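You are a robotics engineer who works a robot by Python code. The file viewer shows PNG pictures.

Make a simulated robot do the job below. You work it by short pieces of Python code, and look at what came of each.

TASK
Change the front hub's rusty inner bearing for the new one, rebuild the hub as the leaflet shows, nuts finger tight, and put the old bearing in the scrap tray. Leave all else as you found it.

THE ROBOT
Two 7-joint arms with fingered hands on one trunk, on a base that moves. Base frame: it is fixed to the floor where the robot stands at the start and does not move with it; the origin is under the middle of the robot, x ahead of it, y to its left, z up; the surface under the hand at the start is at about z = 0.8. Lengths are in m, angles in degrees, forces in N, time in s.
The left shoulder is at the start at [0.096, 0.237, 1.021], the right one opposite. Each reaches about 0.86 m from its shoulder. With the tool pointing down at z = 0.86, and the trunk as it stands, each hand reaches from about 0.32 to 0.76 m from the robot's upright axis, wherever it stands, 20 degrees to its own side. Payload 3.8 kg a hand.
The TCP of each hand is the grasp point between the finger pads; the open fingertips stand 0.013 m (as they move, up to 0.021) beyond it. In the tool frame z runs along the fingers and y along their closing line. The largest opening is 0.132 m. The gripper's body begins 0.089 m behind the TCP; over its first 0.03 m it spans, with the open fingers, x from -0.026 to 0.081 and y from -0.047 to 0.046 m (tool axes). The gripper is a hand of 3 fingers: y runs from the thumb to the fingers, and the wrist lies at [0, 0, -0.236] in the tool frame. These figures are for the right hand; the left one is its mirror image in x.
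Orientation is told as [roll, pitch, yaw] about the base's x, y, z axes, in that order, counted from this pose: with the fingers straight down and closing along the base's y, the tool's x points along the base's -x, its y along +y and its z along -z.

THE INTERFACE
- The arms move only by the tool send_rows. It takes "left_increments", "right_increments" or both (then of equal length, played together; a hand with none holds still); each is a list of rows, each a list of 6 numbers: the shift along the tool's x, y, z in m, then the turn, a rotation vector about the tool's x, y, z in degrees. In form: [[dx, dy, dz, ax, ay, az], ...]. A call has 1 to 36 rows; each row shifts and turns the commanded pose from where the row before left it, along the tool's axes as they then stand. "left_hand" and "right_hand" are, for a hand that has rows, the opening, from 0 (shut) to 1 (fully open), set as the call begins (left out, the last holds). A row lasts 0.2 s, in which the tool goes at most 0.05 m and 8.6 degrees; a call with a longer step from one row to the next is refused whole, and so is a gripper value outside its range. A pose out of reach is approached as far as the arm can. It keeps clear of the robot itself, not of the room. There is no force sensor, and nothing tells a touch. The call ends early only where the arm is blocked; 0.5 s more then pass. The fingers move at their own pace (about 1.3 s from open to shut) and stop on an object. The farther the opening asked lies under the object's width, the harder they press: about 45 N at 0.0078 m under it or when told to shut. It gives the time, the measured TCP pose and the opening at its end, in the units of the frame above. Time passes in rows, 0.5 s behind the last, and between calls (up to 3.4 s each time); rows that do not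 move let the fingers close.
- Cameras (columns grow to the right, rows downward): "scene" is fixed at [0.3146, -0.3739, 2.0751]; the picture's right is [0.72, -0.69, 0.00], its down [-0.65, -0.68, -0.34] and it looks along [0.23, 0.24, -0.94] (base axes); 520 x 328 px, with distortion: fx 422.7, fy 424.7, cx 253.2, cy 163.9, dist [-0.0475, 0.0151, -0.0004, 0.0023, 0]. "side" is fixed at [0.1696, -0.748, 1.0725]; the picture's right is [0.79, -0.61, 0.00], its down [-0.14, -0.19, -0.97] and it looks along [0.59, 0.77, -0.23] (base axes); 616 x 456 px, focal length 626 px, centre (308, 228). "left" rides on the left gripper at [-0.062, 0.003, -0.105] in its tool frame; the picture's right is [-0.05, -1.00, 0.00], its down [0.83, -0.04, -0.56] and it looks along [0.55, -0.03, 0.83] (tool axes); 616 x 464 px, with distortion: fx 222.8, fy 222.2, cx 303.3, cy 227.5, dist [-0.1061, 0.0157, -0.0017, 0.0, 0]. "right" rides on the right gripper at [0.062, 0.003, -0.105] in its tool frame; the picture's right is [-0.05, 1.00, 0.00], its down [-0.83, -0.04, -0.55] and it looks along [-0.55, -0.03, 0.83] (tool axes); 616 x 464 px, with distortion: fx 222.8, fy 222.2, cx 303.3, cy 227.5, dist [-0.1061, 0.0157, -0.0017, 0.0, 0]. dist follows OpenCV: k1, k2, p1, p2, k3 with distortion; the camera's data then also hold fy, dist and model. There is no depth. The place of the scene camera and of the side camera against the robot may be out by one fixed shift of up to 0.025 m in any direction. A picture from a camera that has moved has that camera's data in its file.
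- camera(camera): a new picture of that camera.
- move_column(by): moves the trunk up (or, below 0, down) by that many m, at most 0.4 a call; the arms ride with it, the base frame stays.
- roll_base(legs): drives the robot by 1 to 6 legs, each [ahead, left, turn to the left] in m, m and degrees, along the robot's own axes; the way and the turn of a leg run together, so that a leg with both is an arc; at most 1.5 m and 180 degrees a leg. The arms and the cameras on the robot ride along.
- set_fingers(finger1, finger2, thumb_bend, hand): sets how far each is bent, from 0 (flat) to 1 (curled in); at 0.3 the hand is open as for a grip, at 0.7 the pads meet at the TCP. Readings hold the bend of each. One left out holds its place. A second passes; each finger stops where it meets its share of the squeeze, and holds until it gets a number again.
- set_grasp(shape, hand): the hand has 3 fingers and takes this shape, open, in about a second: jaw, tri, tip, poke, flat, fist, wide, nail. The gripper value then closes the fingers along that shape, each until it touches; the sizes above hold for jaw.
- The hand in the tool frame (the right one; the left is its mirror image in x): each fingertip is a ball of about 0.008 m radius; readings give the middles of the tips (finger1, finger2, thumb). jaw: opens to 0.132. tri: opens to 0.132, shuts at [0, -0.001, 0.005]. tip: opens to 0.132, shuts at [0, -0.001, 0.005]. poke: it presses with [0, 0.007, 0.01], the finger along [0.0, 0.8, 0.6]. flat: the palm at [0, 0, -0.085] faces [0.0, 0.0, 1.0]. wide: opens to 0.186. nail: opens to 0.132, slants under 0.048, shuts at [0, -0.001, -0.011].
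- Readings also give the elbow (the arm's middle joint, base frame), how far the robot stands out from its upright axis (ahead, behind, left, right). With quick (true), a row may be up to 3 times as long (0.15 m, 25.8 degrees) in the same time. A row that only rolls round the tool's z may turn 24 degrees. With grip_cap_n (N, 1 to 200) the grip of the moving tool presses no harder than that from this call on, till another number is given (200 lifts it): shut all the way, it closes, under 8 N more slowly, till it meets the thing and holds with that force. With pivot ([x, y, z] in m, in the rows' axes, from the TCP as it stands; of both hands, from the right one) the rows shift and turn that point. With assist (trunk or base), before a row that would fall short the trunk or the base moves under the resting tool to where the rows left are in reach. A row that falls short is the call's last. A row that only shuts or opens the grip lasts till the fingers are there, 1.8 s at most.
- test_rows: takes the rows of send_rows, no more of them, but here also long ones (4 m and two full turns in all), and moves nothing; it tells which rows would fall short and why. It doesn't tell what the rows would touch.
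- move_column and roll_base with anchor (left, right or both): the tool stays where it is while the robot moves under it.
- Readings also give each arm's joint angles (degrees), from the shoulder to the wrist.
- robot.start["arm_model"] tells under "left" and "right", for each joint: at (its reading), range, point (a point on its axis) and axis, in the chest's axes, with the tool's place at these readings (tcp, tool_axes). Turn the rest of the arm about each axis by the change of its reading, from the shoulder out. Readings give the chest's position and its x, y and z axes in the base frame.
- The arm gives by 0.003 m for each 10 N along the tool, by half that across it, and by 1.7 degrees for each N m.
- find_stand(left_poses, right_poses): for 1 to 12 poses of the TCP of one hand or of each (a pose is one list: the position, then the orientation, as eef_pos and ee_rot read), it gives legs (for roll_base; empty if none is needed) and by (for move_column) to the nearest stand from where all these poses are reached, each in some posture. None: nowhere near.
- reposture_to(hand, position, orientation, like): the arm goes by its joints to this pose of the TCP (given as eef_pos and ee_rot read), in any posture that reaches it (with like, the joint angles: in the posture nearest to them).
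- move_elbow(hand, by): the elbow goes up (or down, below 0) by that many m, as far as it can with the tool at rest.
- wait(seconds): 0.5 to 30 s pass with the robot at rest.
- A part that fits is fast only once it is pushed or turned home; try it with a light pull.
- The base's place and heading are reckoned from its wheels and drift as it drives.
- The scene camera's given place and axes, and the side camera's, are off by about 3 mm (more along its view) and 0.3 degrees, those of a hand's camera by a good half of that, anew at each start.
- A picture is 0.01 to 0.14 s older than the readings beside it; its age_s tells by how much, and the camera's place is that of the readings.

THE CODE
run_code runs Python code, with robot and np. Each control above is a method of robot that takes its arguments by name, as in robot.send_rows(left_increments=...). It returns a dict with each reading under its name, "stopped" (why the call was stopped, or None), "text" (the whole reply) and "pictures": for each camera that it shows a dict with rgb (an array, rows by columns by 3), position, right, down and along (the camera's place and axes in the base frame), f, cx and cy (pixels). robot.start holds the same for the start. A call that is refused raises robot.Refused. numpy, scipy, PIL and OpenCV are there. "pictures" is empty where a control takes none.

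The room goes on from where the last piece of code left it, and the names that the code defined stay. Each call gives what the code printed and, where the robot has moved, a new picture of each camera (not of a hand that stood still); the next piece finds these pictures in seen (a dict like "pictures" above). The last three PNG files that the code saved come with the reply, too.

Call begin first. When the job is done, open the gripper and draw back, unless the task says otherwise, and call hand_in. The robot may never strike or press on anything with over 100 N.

Request:
begin()

```text
The code runs in /workdir/runs/start0.
time_s: 0.0
left_eef_pos: [0.4118, 0.358, 0.991]
left_ee_rot: [0.0, -0.1, 0.0]
left_grip_width: 0.1317
left_shape: jaw
left_bend: [0.3, 0.3, 0.3]
left_fingertips: [[-0.0121, 0.0735, 0.0051], [0.0117, 0.0749, 0.0055], [0.0, -0.0742, 0.0037]]
left_joint angles: [88.9, 97.9, -23.0, 112.0, -67.3, 115.2, -43.2]
left_elbow: [0.2096, 0.5355, 1.0883]
right_eef_pos: [0.4901, -0.1256, 1.0354]
right_ee_rot: [-0.1, 0.0, -0.1]
right_grip_width: 0.132
right_shape: jaw
right_bend: [0.3, 0.3, 0.3]
right_fingertips: [[0.0116, 0.074, 0.0049], [-0.0126, 0.0738, 0.0049], [-0.0007, -0.0751, 0.0043]]
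right_joint angles: [130.9, 58.7, -57.4, 92.5, 109.2, -115.2, -19.8]
right_elbow: [0.3764, -0.3653, 1.1375]
trunk travel left (down, up): [-0.325, 0.157]
robot x, y, heading: [-0.001, -0.001, 0.1]
stands out: [0.538, 0.283, 0.599, 0.439]
chest position: [0.0514, 0.0011, 1.0246]
chest axes: [[0.8578, 0.0, -0.514], [0.0, 1.0, 0.0], [0.514, 0.0, 0.8578]]
at 0 s; pictures: scene, right, left, side
```

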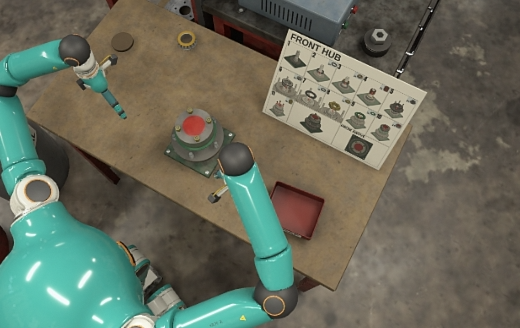

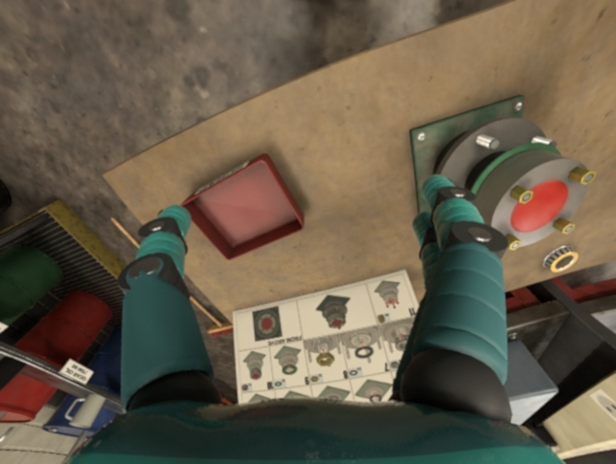

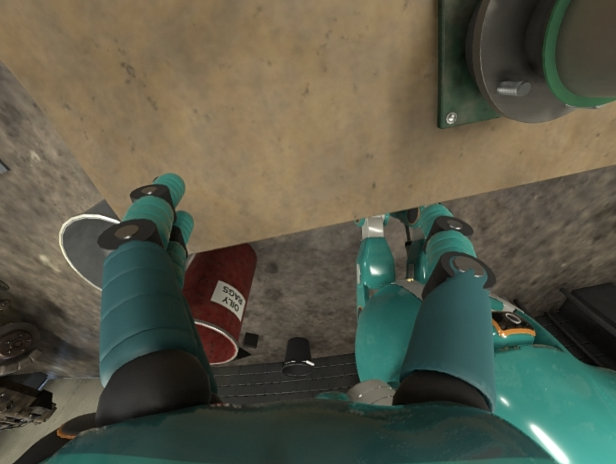

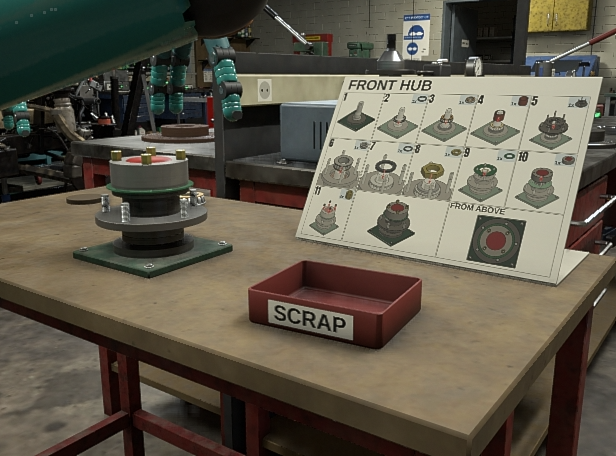

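```python
import cv2, json
from PIL import Image
print({k:(v if k not in('pictures','text') else None) for k,v in robot.start.items()})
P=robot.start['pictures']
for k,v in P.items(): print(k,{a:b for a,b in v.items() if a!='rgb'})
def crop(img,box,s,name):
    im=Image.fromarray(np.asarray(img).astype(np.uint8)).crop(box)
    im=im.resize((int(im.width*s),int(im.height*s)),Image.LANCZOS); im.save(name)
crop(P['side']['rgb'],(290,65,610,295),4,'a.png')
crop(P['side']['rgb'],(50,120,260,290),5,'b.png')
crop(P['scene']['rgb'],(80,0,440,260),3.5,'c.png')
```

```text
{'stopped': None, 'text': None, 'time_s': 0.0, 'left_eef_pos': [0.4118, 0.358, 0.991], 'left_ee_rot': [0.0, -0.1, 0.0], 'left_grip_width': 0.1317, 'left_shape': 'jaw', 'left_bend': [0.3, 0.3, 0.3], 'left_fingertips': [[-0.0121, 0.0735, 0.0051], [0.0117, 0.0749, 0.0055], [0.0, -0.0742, 0.0037]], 'left_joint angles': [88.9, 97.9, -23.0, 112.0, -67.3, 115.2, -43.2], 'left_elbow': [0.2096, 0.5355, 1.0883], 'right_eef_pos': [0.4901, -0.1256, 1.0354], 'right_ee_rot': [-0.1, 0.0, -0.1], 'right_grip_width': 0.132, 'right_shape': 'jaw', 'right_bend': [0.3, 0.3, 0.3], 'right_fingertips': [[0.0116, 0.074, 0.0049], [-0.0126, 0.0738, 0.0049], [-0.0007, -0.0751, 0.0043]], 'right_joint angles': [130.9, 58.7, -57.4, 92.5, 109.2, -115.2, -19.8], 'right_elbow': [0.3764, -0.3653, 1.1375], 'trunk travel left (down, up)': [-0.325, 0.157], 'robot x, y, heading': [-0.001, -0.001, 0.1], 'stands out': [0.538, 0.283, 0.599, 0.439], 'chest position': [0.0514, 0.0011, 1.0246], 'chest axes': [[0.8578, 0.0, -0.514], [0.0, 1.0, 0.0], [0.514, 0.0, 0.8578]], 'pictures': None, 'arm_model': {'left': {'at': [88.88, 97.93, -22.96, 111.98, -67.27, 115.16, -43.24], 'range': [[-66.0, 170.0], [-23.0, 147.0], [-147.0, 147.0], [2.0, 144.0], [-164.0, 164.0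], [-115.0, 115.0], [-172.0, 172.0]], 'point': [[0.02, 0.1739, 0.0], [0.0404, 0.237, 0.0191], [0.056, 0.3283, 0.047], [0.1042, 0.5315, 0.1374], [0.1429, 0.491, 0.2199], [0.2063, 0.3576, 0.3583], [0.2346, 0.3576, 0.3111]], 'axis': [[0.0, -0.9553, -0.2955], [0.0195, -0.2955, 0.9552], [-0.1608, -0.9438, -0.2887], [0.901, -0.021, -0.4333], [-0.3134, 0.659, -0.6837], [0.6248, 0.6853, 0.3742], [-0.5141, 0.0003, 0.8578]], 'slides': [False, False, False, False, False, False, False], 'tcp': [0.3278, 0.3576, 0.1555], 'tool_axes': [[-0.8578, -0.0003, -0.5141], [-0.0001, 1.0, -0.0004], [0.5141, -0.0003, -0.8578]]}, 'right': {'at': [130.91, 58.71, -57.4, 92.46, 109.22, -115.17, -19.79], 'range': [[-66.0, 170.0], [-23.0, 147.0], [-147.0, 147.0], [2.0, 144.0], [-164.0, 164.0], [-115.0, 115.0], [-172.0, 172.0]], 'point': [[0.02, -0.1739, 0.0], [0.0354, -0.2329, 0.0322], [0.0902, -0.2802, 0.0965], [0.2199, -0.3658, 0.2627], [0.241, -0.2981, 0.3329], [0.2501, -0.1259, 0.4387], [0.2784, -0.1259, 0.3915]], 'axis': [[0.0, -0.9553, 0.2955], [0.6548, -0.2233, -0.722], [0.5659, -0.4884, 0.6643], [-0.8216, -0.2663, 0.5041], [0.045, 0.8512, 0.5229], [0.8071, -0.3395, 0.4831], [0.5137, 0.0004, -0.858]], 'slides': [False, False, False, False, False, False, False], 'tcp': [0.3715, -0.1258, 0.2359], 'tool_axes': [[-0.858, 0.0009, -0.5137], [0.0006, 1.0, 0.0008], [0.5137, 0.0004, -0.858]]}}}
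scene {'position': array([ 0.3146, -0.3739,  2.0751]), 'right': array([ 0.7222, -0.6917,  0.    ]), 'down': array([-0.6517, -0.6805, -0.335 ]), 'along': array([ 0.2317,  0.242 , -0.9422]), 'f': 422.7, 'cx': 253.2, 'cy': 163.9, 'fy': 424.7, 'dist': array([-0.0475,  0.0151, -0.0004,  0.0023,  0.    ]), 'model': 'radial', 'age_s': 0.064}
right {'position': array([ 0.4289, -0.1233,  1.142 ]), 'right': array([5.310e-02, 9.986e-01, 2.000e-04]), 'down': array([ 0.831 , -0.0443,  0.5545]), 'along': array([ 0.5537, -0.0293, -0.8322]), 'f': 222.8, 'cx': 303.3, 'cy': 227.5, 'fy': 222.2, 'dist': array([-0.1061,  0.0157, -0.0017,  0.    ,  0.    ]), 'model': 'radial', 'age_s': 0.026}
left {'position': array([0.474 , 0.3612, 1.0945]), 'right': array([ 0.0505, -0.9987,  0.0022]), 'down': array([-0.8316, -0.0408,  0.554 ]), 'along': array([-0.5531, -0.0297, -0.8325]), 'f': 222.8, 'cx': 303.3, 'cy': 227.5, 'fy': 222.2, 'dist': array([-0.1061,  0.0157, -0.0017,  0.    ,  0.    ]), 'model': 'radial', 'age_s': 0.02}
side {'position': array([ 0.1696, -0.748 ,  1.0725]), 'right': array([ 0.7942, -0.6077,  0.    ]), 'down': array([-0.1422, -0.1859, -0.9722]), 'along': array([ 0.5908,  0.7721, -0.234 ]), 'f': 626.4, 'cx': 308.0, 'cy': 228.0, 'age_s': 0.038}
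at 0 s; pictures: a.png, b.png, c.png
```

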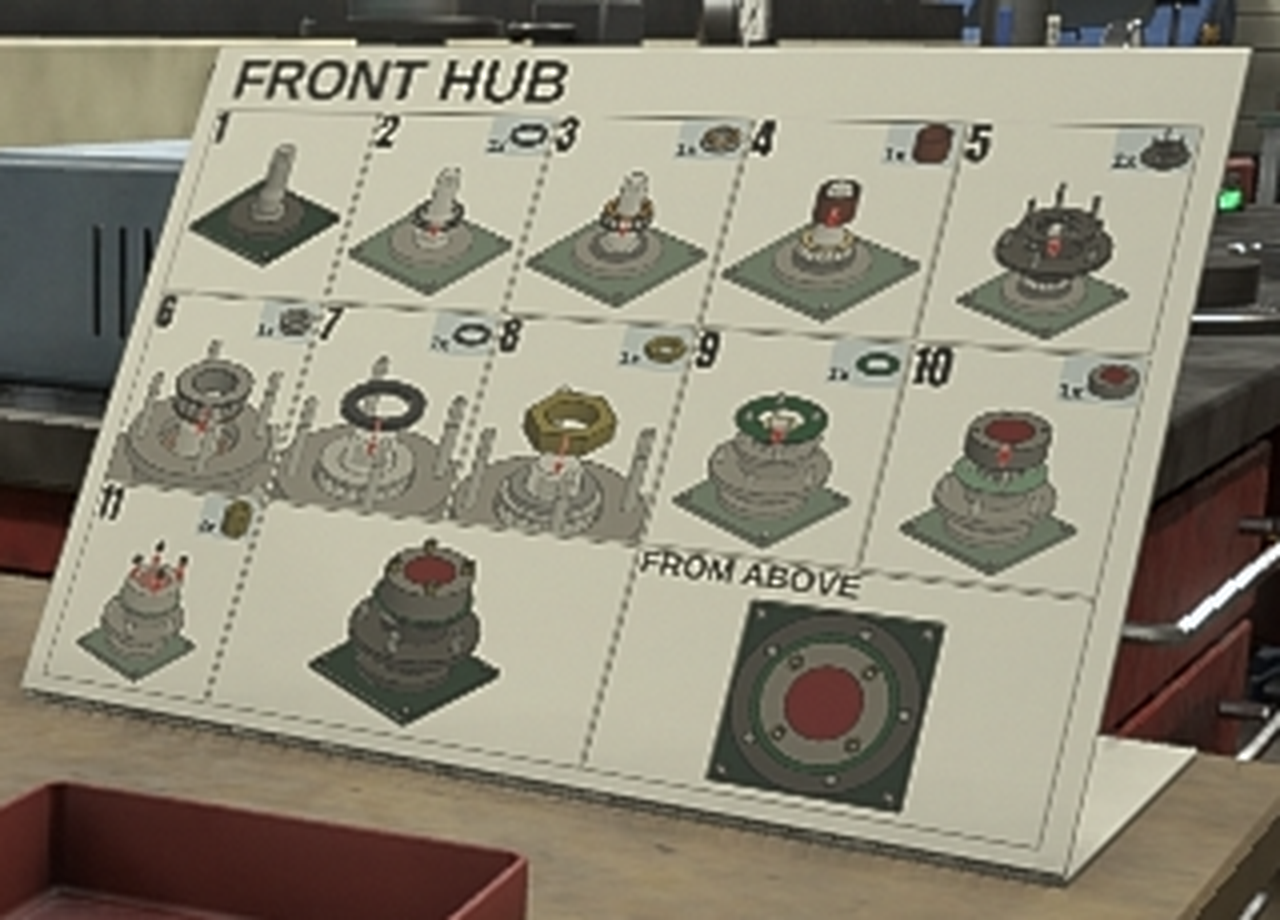

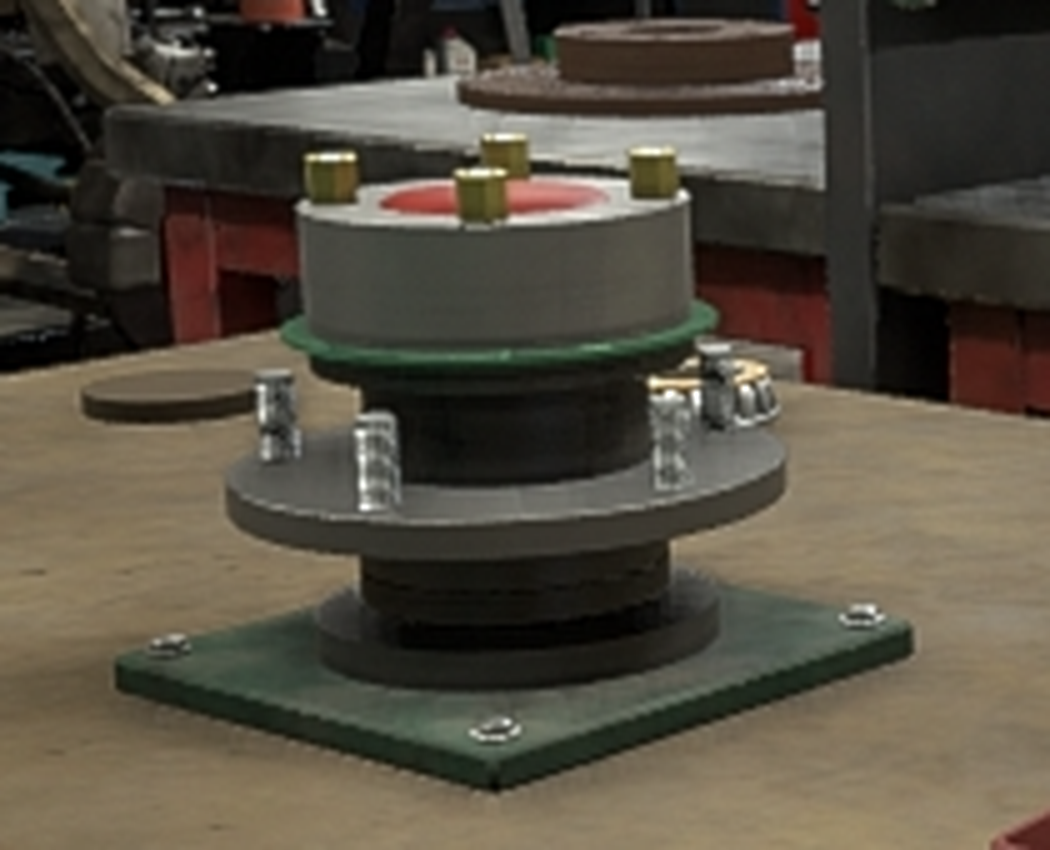

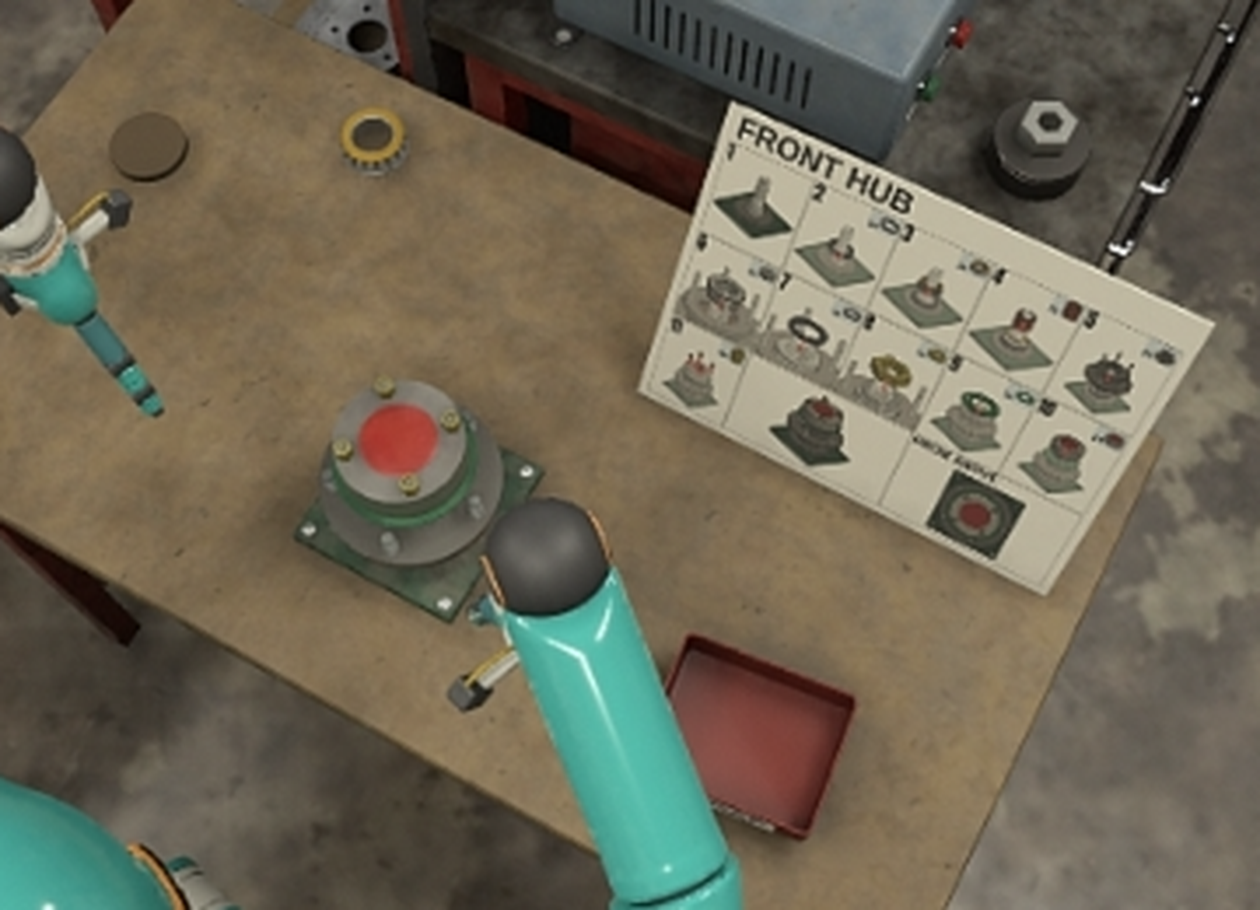

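```python
import time
from scipy.spatial.transform import Rotation as Rot
from scipy.optimize import least_squares
np.set_printoptions(precision=4,suppress=True,linewidth=160)
R0=np.diag([-1.,1,-1])
def rpy2R(r): return Rot.from_euler('xyz',r,degrees=True).as_matrix()@R0
def R2rpy(R): return Rot.from_matrix(R@R0.T).as_euler('xyz',degrees=True)
def Kd(c):
    K=np.array([[c['f'],0,c['cx']],[0,c.get('fy',c['f']),c['cy']],[0,0,1.]])
    return K,np.array(c.get('dist',np.zeros(5)),float)
def camR(c):
    M=np.array([c['right'],c['down'],c['along']],float)
    u,s,vt=np.linalg.svd(M); return u@vt
def proj(c,X):
    X=np.atleast_2d(np.array(X,float)); K,d=Kd(c)
    Xc=(X-np.array(c['position']))@camR(c).T
    x=Xc[:,0]/Xc[:,2]; y=Xc[:,1]/Xc[:,2]; r2=x*x+y*y
    k=1+d[0]*r2+d[1]*r2*r2+d[4]*r2**3
    xd=x*k+2*d[2]*x*y+d[3]*(r2+2*x*x); yd=y*k+d[2]*(r2+2*y*y)+2*d[3]*x*y
    return np.c_[K[0,0]*xd+K[0,2],K[1,1]*yd+K[1,2]]
def ray(c,uv):
    K,d=Kd(c)
    p=cv2.undistortPointsIter(np.array(uv,float).reshape(-1,1,2),K,d,None,None,(3,100,1e-9)).reshape(-1,2)
    v=np.c_[p,np.ones(len(p))]@camR(c); v/=np.linalg.norm(v,axis=1)[:,None]
    return v if np.ndim(uv)>1 else v[0]
def onz(c,uv,z):
    v=ray(c,uv); p=np.array(c['position'])
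    if v.ndim==1: return p+v*(z-p[2])/v[2]
    return p+v*((z-p[2])/v[:,2])[:,None]
def tri(obs):
    A=np.zeros((3,3));b=np.zeros(3)
    for c,uv in obs:
        v=ray(c,uv);M=np.eye(3)-np.outer(v,v);A+=M;b+=M@np.array(c['position'])
    X=np.linalg.solve(A,b)
    return X,[np.round(proj(c,X)[0]-uv,1) for c,uv in obs]
sc,sd,rc,lc=P['scene'],P['side'],P['right'],P['left']
def S(u,v): return (80+(u+.5)/3.5-.5,(v+.5)/3.5-.5)
def D(u,v): return (50+(u+.5)/5-.5,120+(v+.5)/5-.5)
for n,a,b in [('nutA',S(343,449),D(331,155)),('nutB',S(409,484),D(480,172)),('nutC',S(449,421),D(653,151)),('nutD',S(384,385),D(505,136)),
  ('screw1',S(308,529),D(169,643)),('screw2',S(444,604),D(495,727)),('screw3',S(526,471),D(861,614)),('disc',S(148,145),D(175,385))]:
    print(n,tri([(sc,a),(sd,b)]))
for n,a in [('newb',S(373,135)),('tray',S(760,735)),('t1',S(690,636)),('t2',S(855,698)),('t3',S(808,836)),('leafL',S(640,390)),('leafR',S(1047,595)),('tabFR',S(1163,440)),('tabN1',S(0,518)),('tabN2',S(600,862)),('tabF1',S(240,0)),('tabF2',S(690,210)),('tabL',S(130,0)),('tabL2',S(20,130)),('tabR',S(945,905))]:
    print(n,onz(sc,a,0.8))
```

```text
nutA (array([0.5026, 0.1399, 0.9693]), [array([-0.9,  0.4]), array([ 2.1, -0.1])])
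nutB (array([0.5216, 0.0791, 0.9688]), [array([-0.9,  0.3]), array([ 2. , -0.1])])
nutC (array([0.5831, 0.0985, 0.9687]), [array([-0.7,  0.2]), array([ 1.4, -0.1])])
nutD (array([0.5651, 0.1608, 0.969 ]), [array([-0.9,  0.3]), array([ 1.9, -0.1])])
screw1 (array([0.4531, 0.1682, 0.8251]), [array([-0.8,  0.3]), array([ 1.9, -0.1])])
screw2 (array([0.4953, 0.0292, 0.8248]), [array([-0.8,  0.3]), array([ 2. , -0.2])])
screw3 (array([0.6348, 0.0735, 0.8249]), [array([-1. ,  0.3]), array([ 2.2, -0.2])])
disc (array([0.6004, 0.6042, 0.8212]), [array([-1.1,  0.4]), array([ 2.1, -0.1])])
newb [0.7843 0.4659 0.8   ]
tray [ 0.6221 -0.2471  0.8   ]
t1 [ 0.6417 -0.1399  0.8   ]
t2 [ 0.7071 -0.2822  0.8   ]
t3 [ 0.5884 -0.3378  0.8   ]
leafL [0.78   0.0671 0.8   ]
leafR [ 0.9043 -0.3378  0.8   ]
tabFR [ 1.1026 -0.3135  0.8   ]
tabN1 [0.2558 0.388  0.8   ]
tabN2 [ 0.4436 -0.2298  0.8   ]
tabF1 [0.7935 0.6977 0.8   ]
tabF2 [0.9558 0.1761 0.8   ]
tabL [0.7083 0.7815 0.8   ]
tabL2 [0.5244 0.7284 0.8   ]
tabR [ 0.6301 -0.4592  0.8   ]
at 0 s; pictures: none, as the robot has not moved
```

```python
ST={'r':robot.start}
def upd(r):
    if 'left_eef_pos' in r: ST['r']=r
    if r.get('stopped'): print('STOPPED:',r['stopped'])
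    return r
def pose(h):
    r=ST['r']; return np.array(r[h+'_eef_pos'],float),rpy2R(r[h+'_ee_rot'])
def show(h=None):
    r=ST['r']
    for k in ([h] if h else ['left','right']):
        print(k,r[k+'_eef_pos'],r[k+'_ee_rot'],'w',r[k+'_grip_width'],r[k+'_shape'],'bend',r[k+'_bend'],'q',r[k+'_joint angles'],'elb',r[k+'_elbow'])
def mkrows(p0,Ra,p1,Rb,step=0.03,astep=7.0,n=None):
    rv=Rot.from_matrix(Ra.T@Rb).as_rotvec()
    if n is None: n=max(1,int(np.ceil(np.linalg.norm(p1-p0)/step)),int(np.ceil(np.degrees(np.linalg.norm(rv))/astep)))
    rows=[];R=Ra.copy();dR=Rot.from_rotvec(rv/n).as_matrix()
    for i in range(n):
        rows.append(list(R.T@((p1-p0)/n))+list(np.degrees(rv/n)));R=R@dR
    return [[float(x) for x in r] for r in rows]
def send(h,rows,grip=None,**kw):
    r=None
    for i in range(0,len(rows),36):
        a={h+'_increments':rows[i:i+36]}
        if grip is not None: a[h+'_hand']=float(grip)
        r=upd(robot.send_rows(**a,**kw))
        if r.get('stopped'): break
    return r
def go(h,p=None,rpy=None,step=0.03,astep=7.0,grip=None,R=None,**kw):
    p0,Ra=pose(h)
    p1=p0 if p is None else np.array(p,float)
    Rb=R if R is not None else (Ra if rpy is None else rpy2R(rpy))
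    return send(h,mkrows(p0,Ra,p1,Rb,step,astep),grip,**kw)
def test(h,p=None,rpy=None):
    p0,Ra=pose(h)
    p1=p0 if p is None else np.array(p,float); Rb=Ra if rpy is None else rpy2R(rpy)
    rows=mkrows(p0,Ra,p1,Rb,0.04,8)
    if len(rows)>36: rows=mkrows(p0,Ra,p1,Rb,n=36)
    r=robot.test_rows(**{h+'_increments':rows}); print(r['text']); return r
def cam(n):
    r=robot.camera(camera=n); return r['pictures'][n]
test('right',[0.72,-0.13,1.06],[0,-25,17])
r=robot.camera(camera='right');print(r.keys(),r['text'])
```

```text
every row is in reach
right fingertips at the last pose, as now bent (base frame): [[0.691, -0.062, 1.051], [0.712, -0.056, 1.062], [0.745, -0.201, 1.057]]
dict_keys(['stopped', 'text', 'taken', 'pictures']) taken
at 0 s; pictures: scene, side
```

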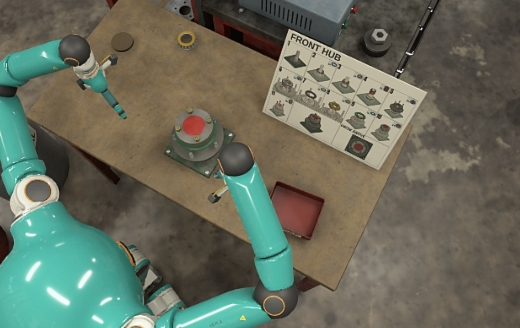

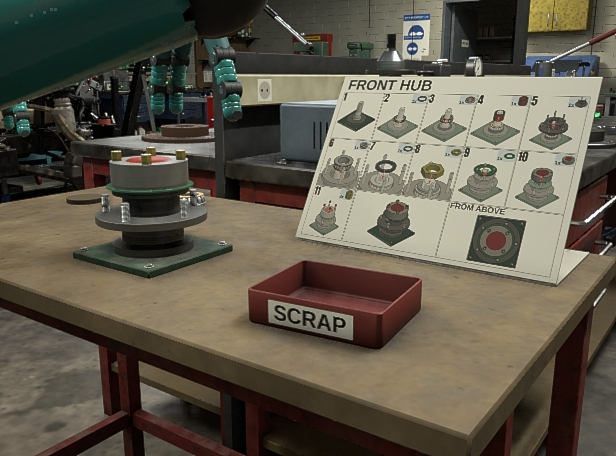

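```python
def A(u,v): return (290+(u+.5)/4-.5,65+(v+.5)/4-.5)
C={}
for n,a,b in [('TL',S(732,101),A(221,48)),('TR',S(1215,323),A(1251,49)),('BL',S(640,390),A(22,688)),('BR',S(1047,595),A(1065,879))]:
    C[n]=tri([(sc,a),(sd,b)])[0];print(n,C[n])
ex=C['TR']-C['TL'];ex/=np.linalg.norm(ex);ey=C['BL']-C['TL'];ey/=np.linalg.norm(ey);nl=np.cross(ex,ey);print(nl)
def leafpose(u,v,d):
    X=C['TL']+(C['TR']-C['TL'])*u+(C['BL']-C['TL'])*v
    rpy=[0,-25,17];R=rpy2R(rpy)
    campos=X-nl*d
    return campos-R@np.array([0.062,0.003,-0.105]),rpy
p,rpy=leafpose(0.5,0.35,0.2);print(p)
r=go('right',p,rpy);show('right')
c=cam('right');crop(c['rgb'][::-1,::-1],(0,0,616,464),2.2,'a.png')
```

```text
TL [0.9123 0.1097 1.0741]
TR [ 1.0379 -0.2894  1.0738]
BL [0.7704 0.0645 0.8151]
BR [ 0.8952 -0.3345  0.813 ]
[ 0.8267  0.2603 -0.4988]
[ 0.8571 -0.1312  1.0141]
right [0.7462, -0.1292, 1.0215] [1.1, -17.6, 11.5] w 0.132 jaw bend [0.3, 0.3, 0.3] q [140.1, 27.6, -78.5, 10.4, 94.4, -91.9, -87.6] elb [0.3975, -0.1848, 1.1479]
at 3 s; pictures: scene, right, side, a.png
```

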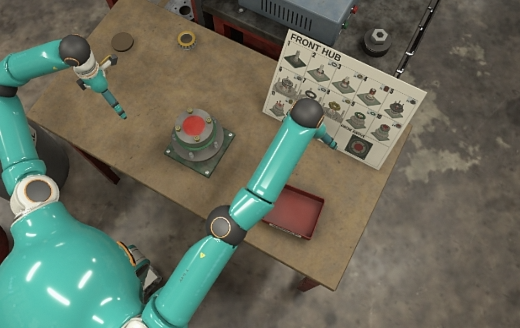

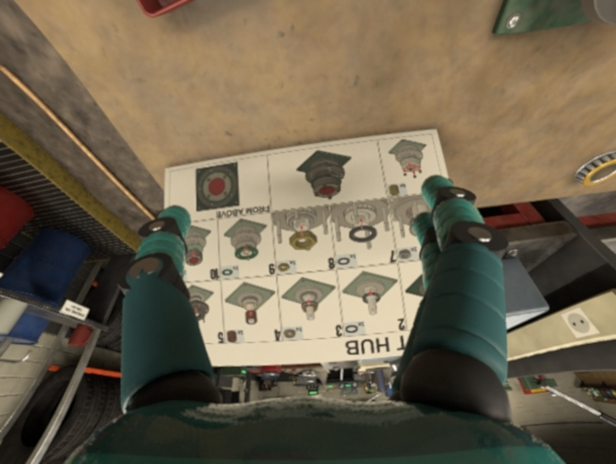

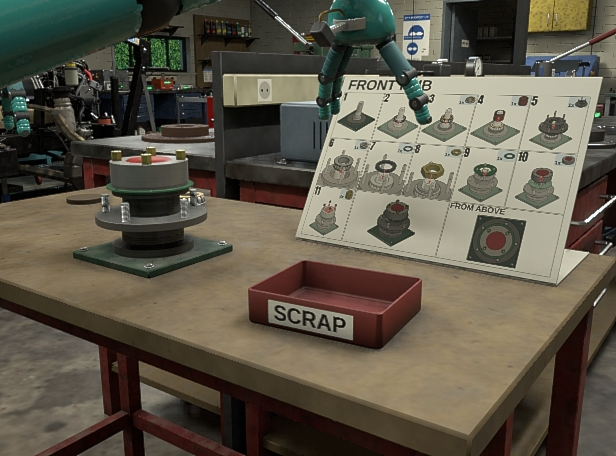

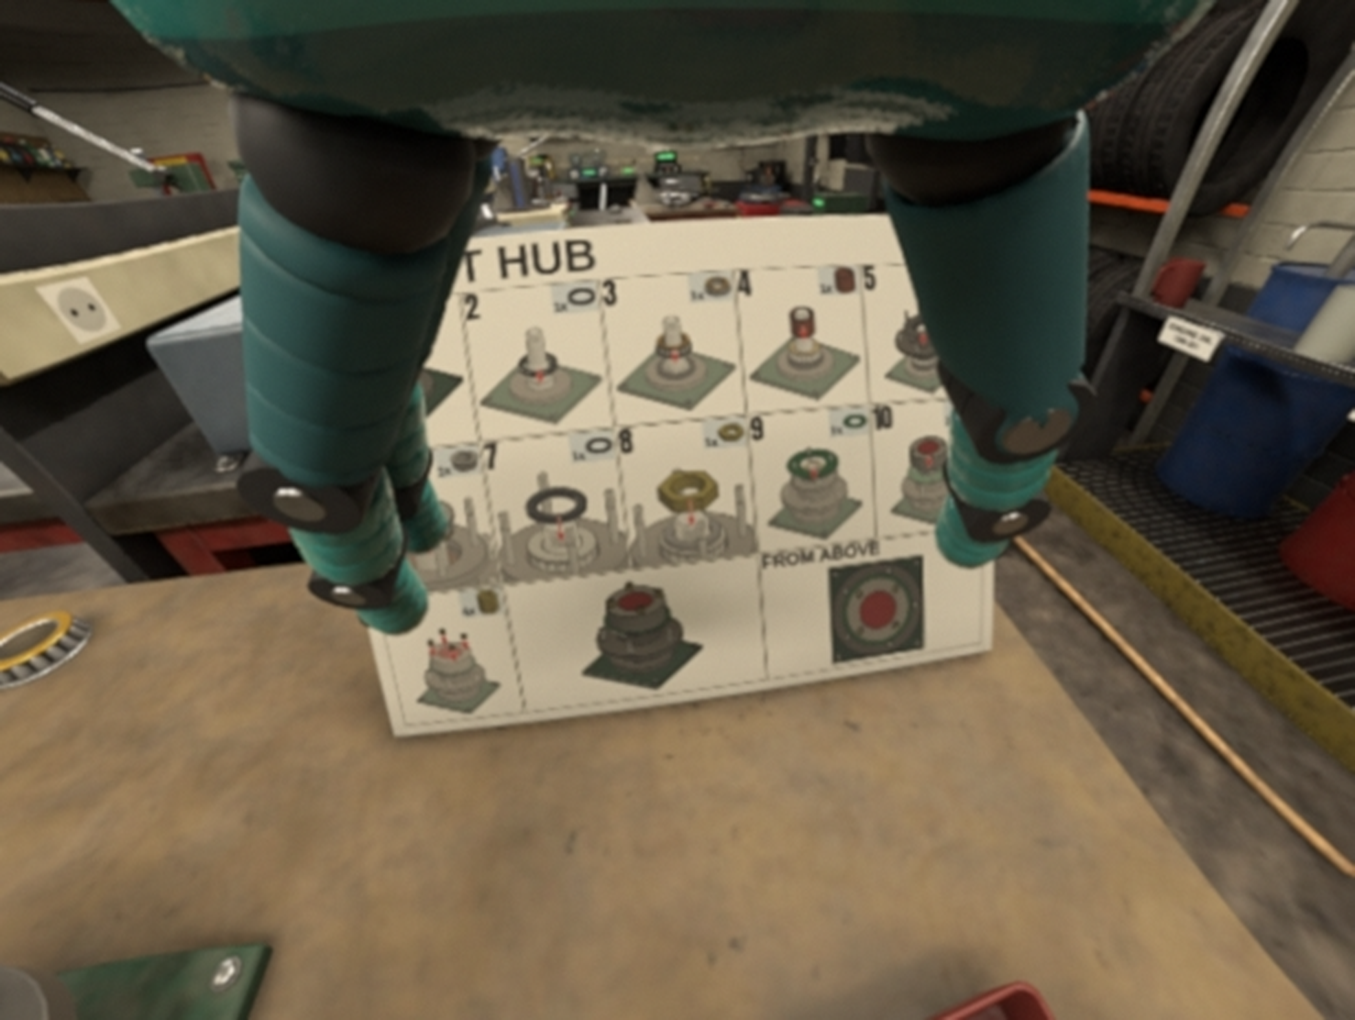

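```python
print(r['text'])
def upd(r):
    if 'left_eef_pos' in r: ST['r']=r
    if r.get('stopped'): print('STOPPED:',r['stopped'])
    ex=[l for l in r['text'].split('\n') if not any(l.startswith(k) for k in ('time_s','left_','right_','trunk travel','robot x','stands out','chest ','at '))]
    if ex and any(e.strip() for e in ex): print('TXT:',ex)
    return r
r=go('right',[0.5,-0.15,1.03],[0,0,0]);show('right')
r=upd(robot.move_column(by=0.12));show();print(r['chest position'],r['chest axes'],r['trunk travel left (down, up)'],r['stands out'])
for s in ['tri','tip','nail','jaw']:
    r=upd(robot.set_grasp(shape=s,hand='right'));print(s,r['right_fingertips'],r['right_bend'],r['right_grip_width'])
    for g in (0.5,0.2,0.0):
        r=send('right',[[0]*6]*4,grip=g);print('  ',g,r['right_fingertips'],r['right_bend'],r['right_grip_width'])
```

```text
time_s: 2.7
left_eef_pos: [0.4119, 0.3575, 0.9912]
left_ee_rot: [0.0, -0.1, 0.0]
left_grip_width: 0.1317
left_shape: jaw
left_bend: [0.3, 0.3, 0.3]
left_fingertips: [[-0.0121, 0.0735, 0.0051], [0.0117, 0.0749, 0.0055], [0.0, -0.0742, 0.0037]]
left_joint angles: [89.0, 97.9, -22.9, 111.9, -67.2, 115.3, -43.2]
left_elbow: [0.2113, 0.531, 1.0849]
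right_eef_pos: [0.7462, -0.1292, 1.0215]
right_ee_rot: [1.1, -17.6, 11.5]
right_grip_width: 0.132
right_shape: jaw
right_bend: [0.3, 0.3, 0.3]
right_fingertips: [[0.0116, 0.074, 0.0049], [-0.0126, 0.0738, 0.0049], [-0.0007, -0.0751, 0.0043]]
right_joint angles: [140.1, 27.6, -78.5, 10.4, 94.4, -91.9, -87.6]
right_elbow: [0.3975, -0.1848, 1.1479]
right hand out of reach, approached as far as the arm can: row 10 (row 10: the arm is stretched; short by 0.028 m and 2.0 degrees)
right joints allow a turn about the tool's z of: [260.0, -90.0]
trunk travel left (down, up): [-0.325, 0.157]
robot x, y, heading: [-0.001, -0.0011, 0.1]
stands out: [0.776, 0.284, 0.599, 0.299]
chest position: [0.0516, 0.0, 1.0242]
chest axes: [[0.8574, 0.0001, -0.5147], [0.0001, 1.0, 0.0003], [0.5147, -0.0003, 0.8574]]
TXT: ["right joints allow a turn about the tool's z of: [210.0, -140.0]"]
right [0.4978, -0.1479, 1.0312] [-0.4, 0.1, 0.1] w 0.132 jaw bend [0.3, 0.3, 0.3] q [141.7, 65.6, -76.1, 93.1, 115.6, -105.9, -27.3] elb [0.3468, -0.3869, 1.1737]
left [0.414, 0.3573, 1.109] [-0.1, 0.1, 0.0] w 0.1317 jaw bend [0.3, 0.3, 0.3] q [81.7, 87.8, -32.3, 105.4, -73.5, 115.1, -46.3] elb [0.2003, 0.5212, 1.2095]
right [0.5006, -0.1493, 1.1488] [-0.3, 0.5, 0.2] w 0.132 jaw bend [0.3, 0.3, 0.3] q [112.7, 53.9, -56.1, 83.1, 102.8, -115.1, -30.8] elb [0.3362, -0.3649, 1.2553]
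[0.0129, 0.0, 1.149] [[0.9598, 0.0, -0.2806], [0.0, 1.0, -0.0001], [0.2806, 0.0001, 0.9598]] [-0.445, 0.037] [0.552, 0.28, 0.591, 0.439]
tri [[0.0116, 0.074, 0.0049], [-0.0126, 0.0738, 0.0049], [-0.0007, -0.0751, 0.0043]] [0.3, 0.3, 0.3] 0.132
TXT: ["right joints allow a turn about the tool's z of: [210.0, -140.0]"]
   0.5 [[0.0123, 0.0412, 0.0045], [-0.013, 0.0406, 0.0058], [-0.0001, -0.0419, 0.0041]] [0.5, 0.5, 0.5] 0.0657
TXT: ["right joints allow a turn about the tool's z of: [210.0, -140.0]"]
   0.2 [[0.0117, 0.0213, 0.0046], [-0.0126, 0.0215, 0.005], [-0.0002, -0.0226, 0.0042]] [0.62, 0.62, 0.63] 0.0243
TXT: ["right joints allow a turn about the tool's z of: [210.0, -140.0]"]
   0.0 [[0.0114, -0.0069, 0.0005], [-0.0113, -0.0068, 0.0003], [0.0005, 0.0108, -0.0038]] [0.77, 0.77, 0.92] 0.0
tip [[0.0122, 0.0646, 0.0094], [-0.0119, 0.063, 0.0088], [-0.0003, -0.0649, 0.0084]] [0.36, 0.36, 0.31] 0.1317
TXT: ["right joints allow a turn about the tool's z of: [210.0, -140.0]"]
   0.5 [[0.0124, 0.0405, 0.0047], [-0.0127, 0.0398, 0.0051], [0.0001, -0.0421, 0.0048]] [0.5, 0.5, 0.5] 0.0661
TXT: ["right joints allow a turn about the tool's z of: [210.0, -140.0]"]
   0.2 [[0.0115, 0.0206, 0.0042], [-0.0118, 0.0209, 0.0048], [0.0008, -0.0226, 0.0037]] [0.62, 0.62, 0.62] 0.0266
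TXT: ["right joints allow a turn about the tool's z of: [210.0, -140.0]"]
   0.0 [[0.0121, -0.0081, -0.0023], [-0.0124, -0.0086, -0.002], [0.0002, 0.0123, -0.0055]] [0.78, 0.78, 0.95] 0.0001
nail [[0.0116, 0.0646, 0.0093], [-0.0113, 0.0636, 0.0093], [0.0, -0.0719, 0.0057]] [0.35, 0.35, 0.31] 0.1318
TXT: ["right joints allow a turn about the tool's z of: [210.0, -140.0]"]
   0.5 [[0.0114, 0.0412, 0.0022], [-0.0113, 0.0414, 0.002], [-0.0003, -0.0422, 0.0013]] [0.51, 0.51, 0.45] 0.0667
TXT: ["right joints allow a turn about the tool's z of: [210.0, -140.0]"]
   0.2 [[0.0118, 0.0209, -0.0111], [-0.0117, 0.0216, -0.0108], [-0.0003, -0.0221, -0.0119]] [0.67, 0.67, 0.51] 0.0235
TXT: ["right joints allow a turn about the tool's z of: [210.0, -140.0]"]
   0.0 [[0.012, -0.0008, -0.0133], [-0.012, -0.0016, -0.0134], [0.0001, -0.0005, -0.0161]] [0.79, 0.79, 0.9] 0.0
jaw [[0.0122, 0.0709, 0.0055], [-0.0117, 0.0711, 0.006], [0.0, -0.0729, 0.0047]] [0.32, 0.32, 0.32] 0.1261
TXT: ["right joints allow a turn about the tool's z of: [210.0, -140.0]"]
   0.5 [[0.0126, 0.0407, 0.0053], [-0.0118, 0.041, 0.0053], [-0.0004, -0.0418, 0.0041]] [0.5, 0.5, 0.5] 0.0657
TXT: ["right joints allow a turn about the tool's z of: [210.0, -140.0]"]
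   0.2 [[0.0119, 0.0205, 0.0047], [-0.0122, 0.0199, 0.0049], [-0.0001, -0.0221, 0.0038]] [0.62, 0.62, 0.62] 0.0247
TXT: ["right joints allow a turn about the tool's z of: [210.0, -140.0]"]
   0.0 [[0.0116, -0.0079, -0.0002], [-0.0119, -0.0082, -0.0002], [0.0002, 0.0106, -0.0036]] [0.77, 0.77, 0.94] 0.0
at 37 s; pictures: scene, right, left, side
```

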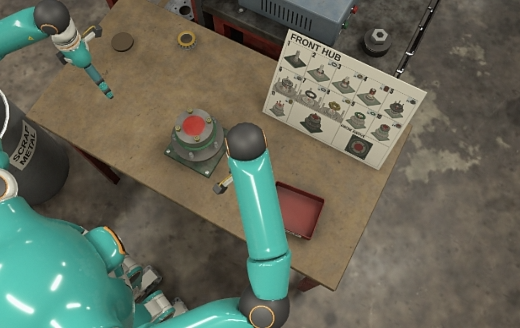

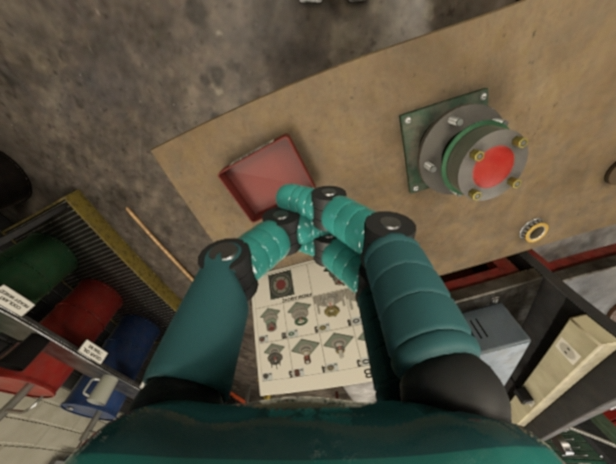

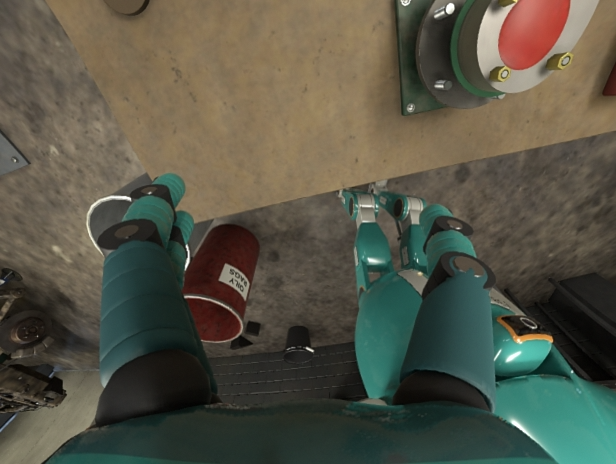

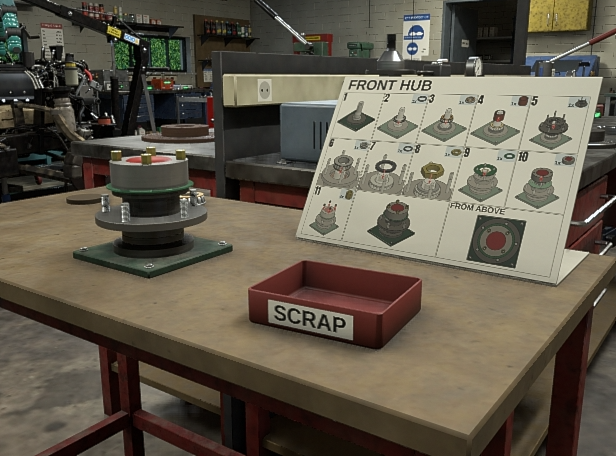

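```python
def upd(r):
    if 'left_eef_pos' in r: ST['r']=r
    if r.get('stopped'): print('STOPPED:',r['stopped'])
    ex=[l for l in r['text'].split('\n') if l.strip() and not any(l.startswith(k) for k in ('time_s','left_','right_','trunk travel','robot x','stands out','chest ','at ')) and 'joints allow a turn' not in l]
    if ex: print('TXT:',ex)
    return r
print(robot.find_stand(left_poses=[[0.775,0.455,0.83,0,0,0]])['text'])
print(robot.find_stand(left_poses=[[0.775,0.455,0.83,0,0,0],[0.543,0.12,1.05,0,0,0],[0.543,0.12,0.85,0,0,0]])['text'])
r=go('right',[0.42,-0.33,1.12],[0,0,0],grip=1)
def snap(h):
    c=cam(h); p,R=pose(h); c=dict(c); c['tp']=p; c['tR']=R; c['hand']=h; return c
r=go('left',[0.543,0.12,1.04],[0,0,0]);r=go('left',[0.543,0.12,1.04],[0,0,0]);show('left')
print([l for l in r['text'].split('\n') if 'allow' in l])
V=[snap('left')]
crop(V[0]['rgb'],(150,0,460,300),4,'a.png')
```

```text
legs: [[0.225, 0.075, 0.0]]
by: -0.1
legs: [[0.225, 0.075, 0.0]]
by: -0.1
left [0.5445, 0.1218, 1.0405] [-0.1, 0.0, 0.1] w 0.1317 jaw bend [0.3, 0.3, 0.3] q [105.6, 48.3, -63.9, 80.0, -84.5, 102.2, -34.0] elb [0.3546, 0.3488, 1.2094]
["left joints allow a turn about the tool's z of: [130.0, -210.0]"]
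at 44 s; pictures: scene, right, left, side, a.png
```

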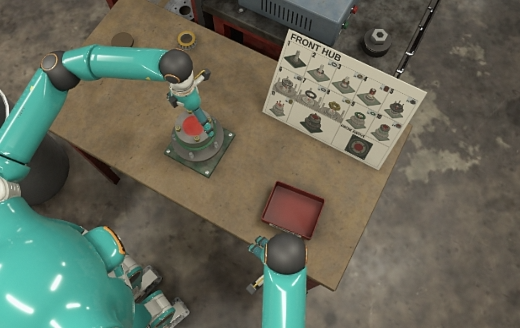

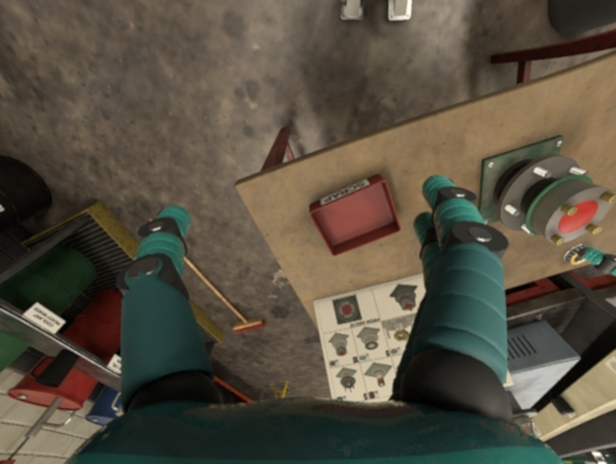

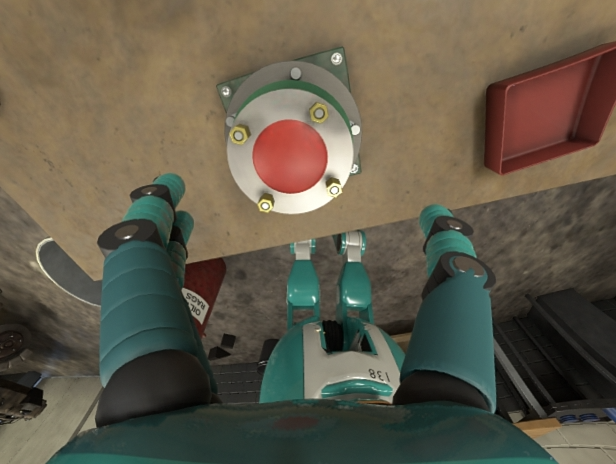

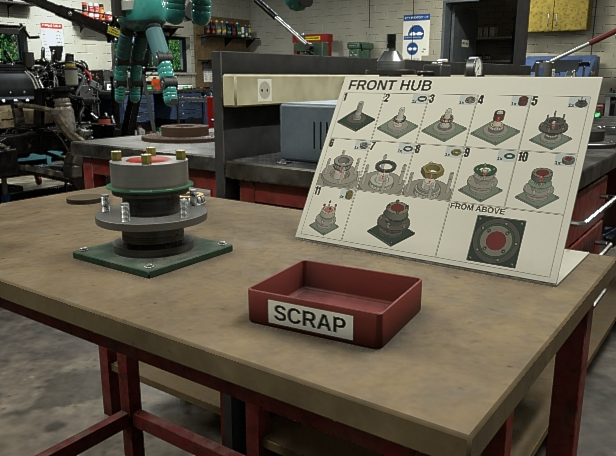

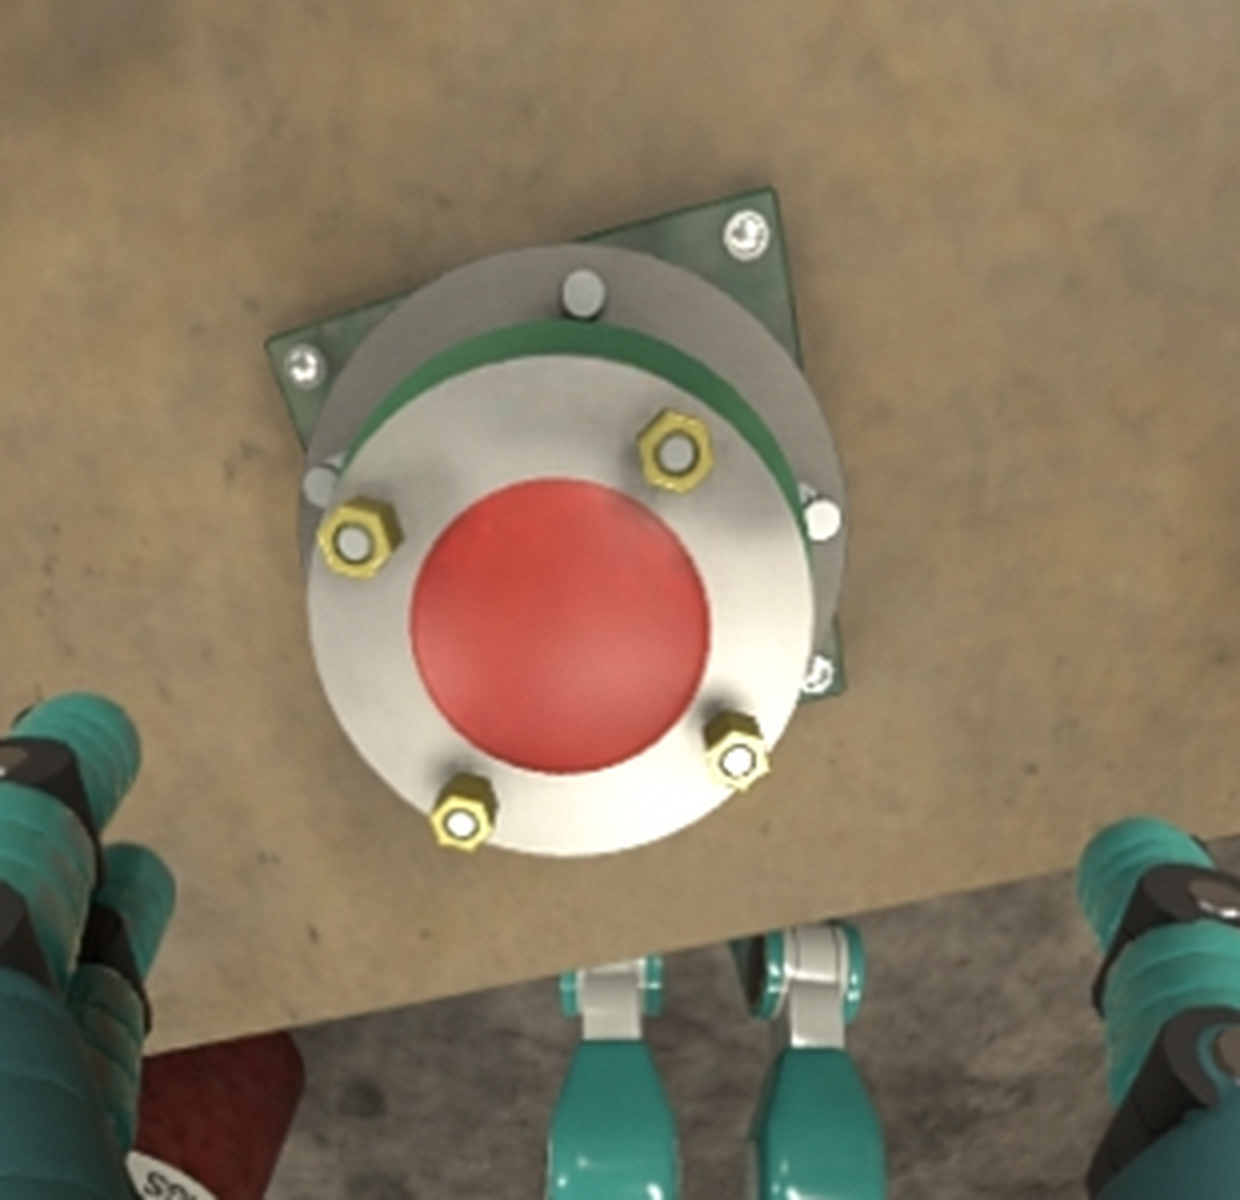

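```python
for i in range(5):
    send('left',[[0]*6]);print(ST['r']['left_eef_pos'],ST['r']['left_ee_rot'],ST['r']['left_joint angles'],ST['r']['chest position'])
def spin(h,deg,dz=0,rate=20,grip=None,**kw):
    n=max(1,int(np.ceil(abs(deg)/rate)))
    return send(h,[[0,0,dz/n,0,0,deg/n]]*n,grip,**kw)
V=[snap('left')]
for d in (100,-100,-100,-90):
    spin('left',d);send('left',[[0]*6]*2);show('left');V.append(snap('left'))
def sheet(ims,name,cols=2):
    h=max(i.shape[0] for i in ims);w=max(i.shape[1] for i in ims);rows=(len(ims)+cols-1)//cols
    o=np.zeros((h*rows,w*cols,3),np.uint8)
    for k,i in enumerate(ims): o[(k//cols)*h:(k//cols)*h+i.shape[0],(k%cols)*w:(k%cols)*w+i.shape[1]]=i
    Image.fromarray(o).save(name)
def zoom(img,box,s):
    im=Image.fromarray(np.asarray(img).astype(np.uint8)).crop(box)
    return np.array(im.resize((int(im.width*s),int(im.height*s)),Image.LANCZOS))
sheet([zoom(v['rgb'],(190,30,390,230),3.5) for v in V[1:]],'a.png')
```

```text
[0.5445, 0.1215, 1.0406] [-0.1, 0.0, 0.0] [105.6, 48.3, -63.9, 80.0, -84.5, 102.3, -34.0] [0.0119, 0.0007, 1.1498]
[0.5444, 0.1214, 1.0406] [-0.1, 0.0, 0.0] [105.6, 48.3, -63.9, 80.0, -84.5, 102.3, -34.0] [0.0119, 0.0008, 1.1498]
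[0.5444, 0.1214, 1.0407] [-0.1, 0.0, 0.0] [105.6, 48.3, -63.9, 80.1, -84.5, 102.3, -34.0] [0.0119, 0.0008, 1.1498]
[0.5444, 0.1214, 1.0406] [-0.1, 0.0, 0.0] [105.6, 48.3, -63.9, 80.1, -84.5, 102.3, -34.0] [0.0119, 0.0008, 1.1498]
[0.5444, 0.1214, 1.0406] [-0.1, 0.0, 0.0] [105.6, 48.3, -63.9, 80.1, -84.5, 102.3, -34.0] [0.0119, 0.0008, 1.1498]
left [0.5448, 0.1225, 1.0398] [0.2, -0.1, -100.0] w 0.1317 jaw bend [0.3, 0.3, 0.3] q [104.1, 47.7, -61.2, 80.0, -86.3, 103.8, -134.0] elb [0.3579, 0.3444, 1.2039]
left [0.5464, 0.1218, 1.0401] [0.0, 0.0, 0.0] w 0.1317 jaw bend [0.3, 0.3, 0.3] q [109.7, 49.6, -70.4, 79.7, -80.5, 98.6, -34.9] elb [0.356, 0.3482, 1.2277]
left [0.5447, 0.1222, 1.0395] [0.0, 0.0, 99.9] w 0.1317 jaw bend [0.3, 0.3, 0.3] q [112.7, 50.6, -76.0, 80.0, -77.0, 95.3, 64.6] elb [0.3506, 0.3497, 1.2422]
left [0.5447, 0.122, 1.0395] [0.0, 0.1, -169.9] w 0.1317 jaw bend [0.3, 0.3, 0.3] q [115.8, 51.1, -81.2, 80.0, -74.0, 92.5, 154.0] elb [0.3484, 0.3434, 1.2565]
at 53 s; pictures: scene, left, side, a.png
```

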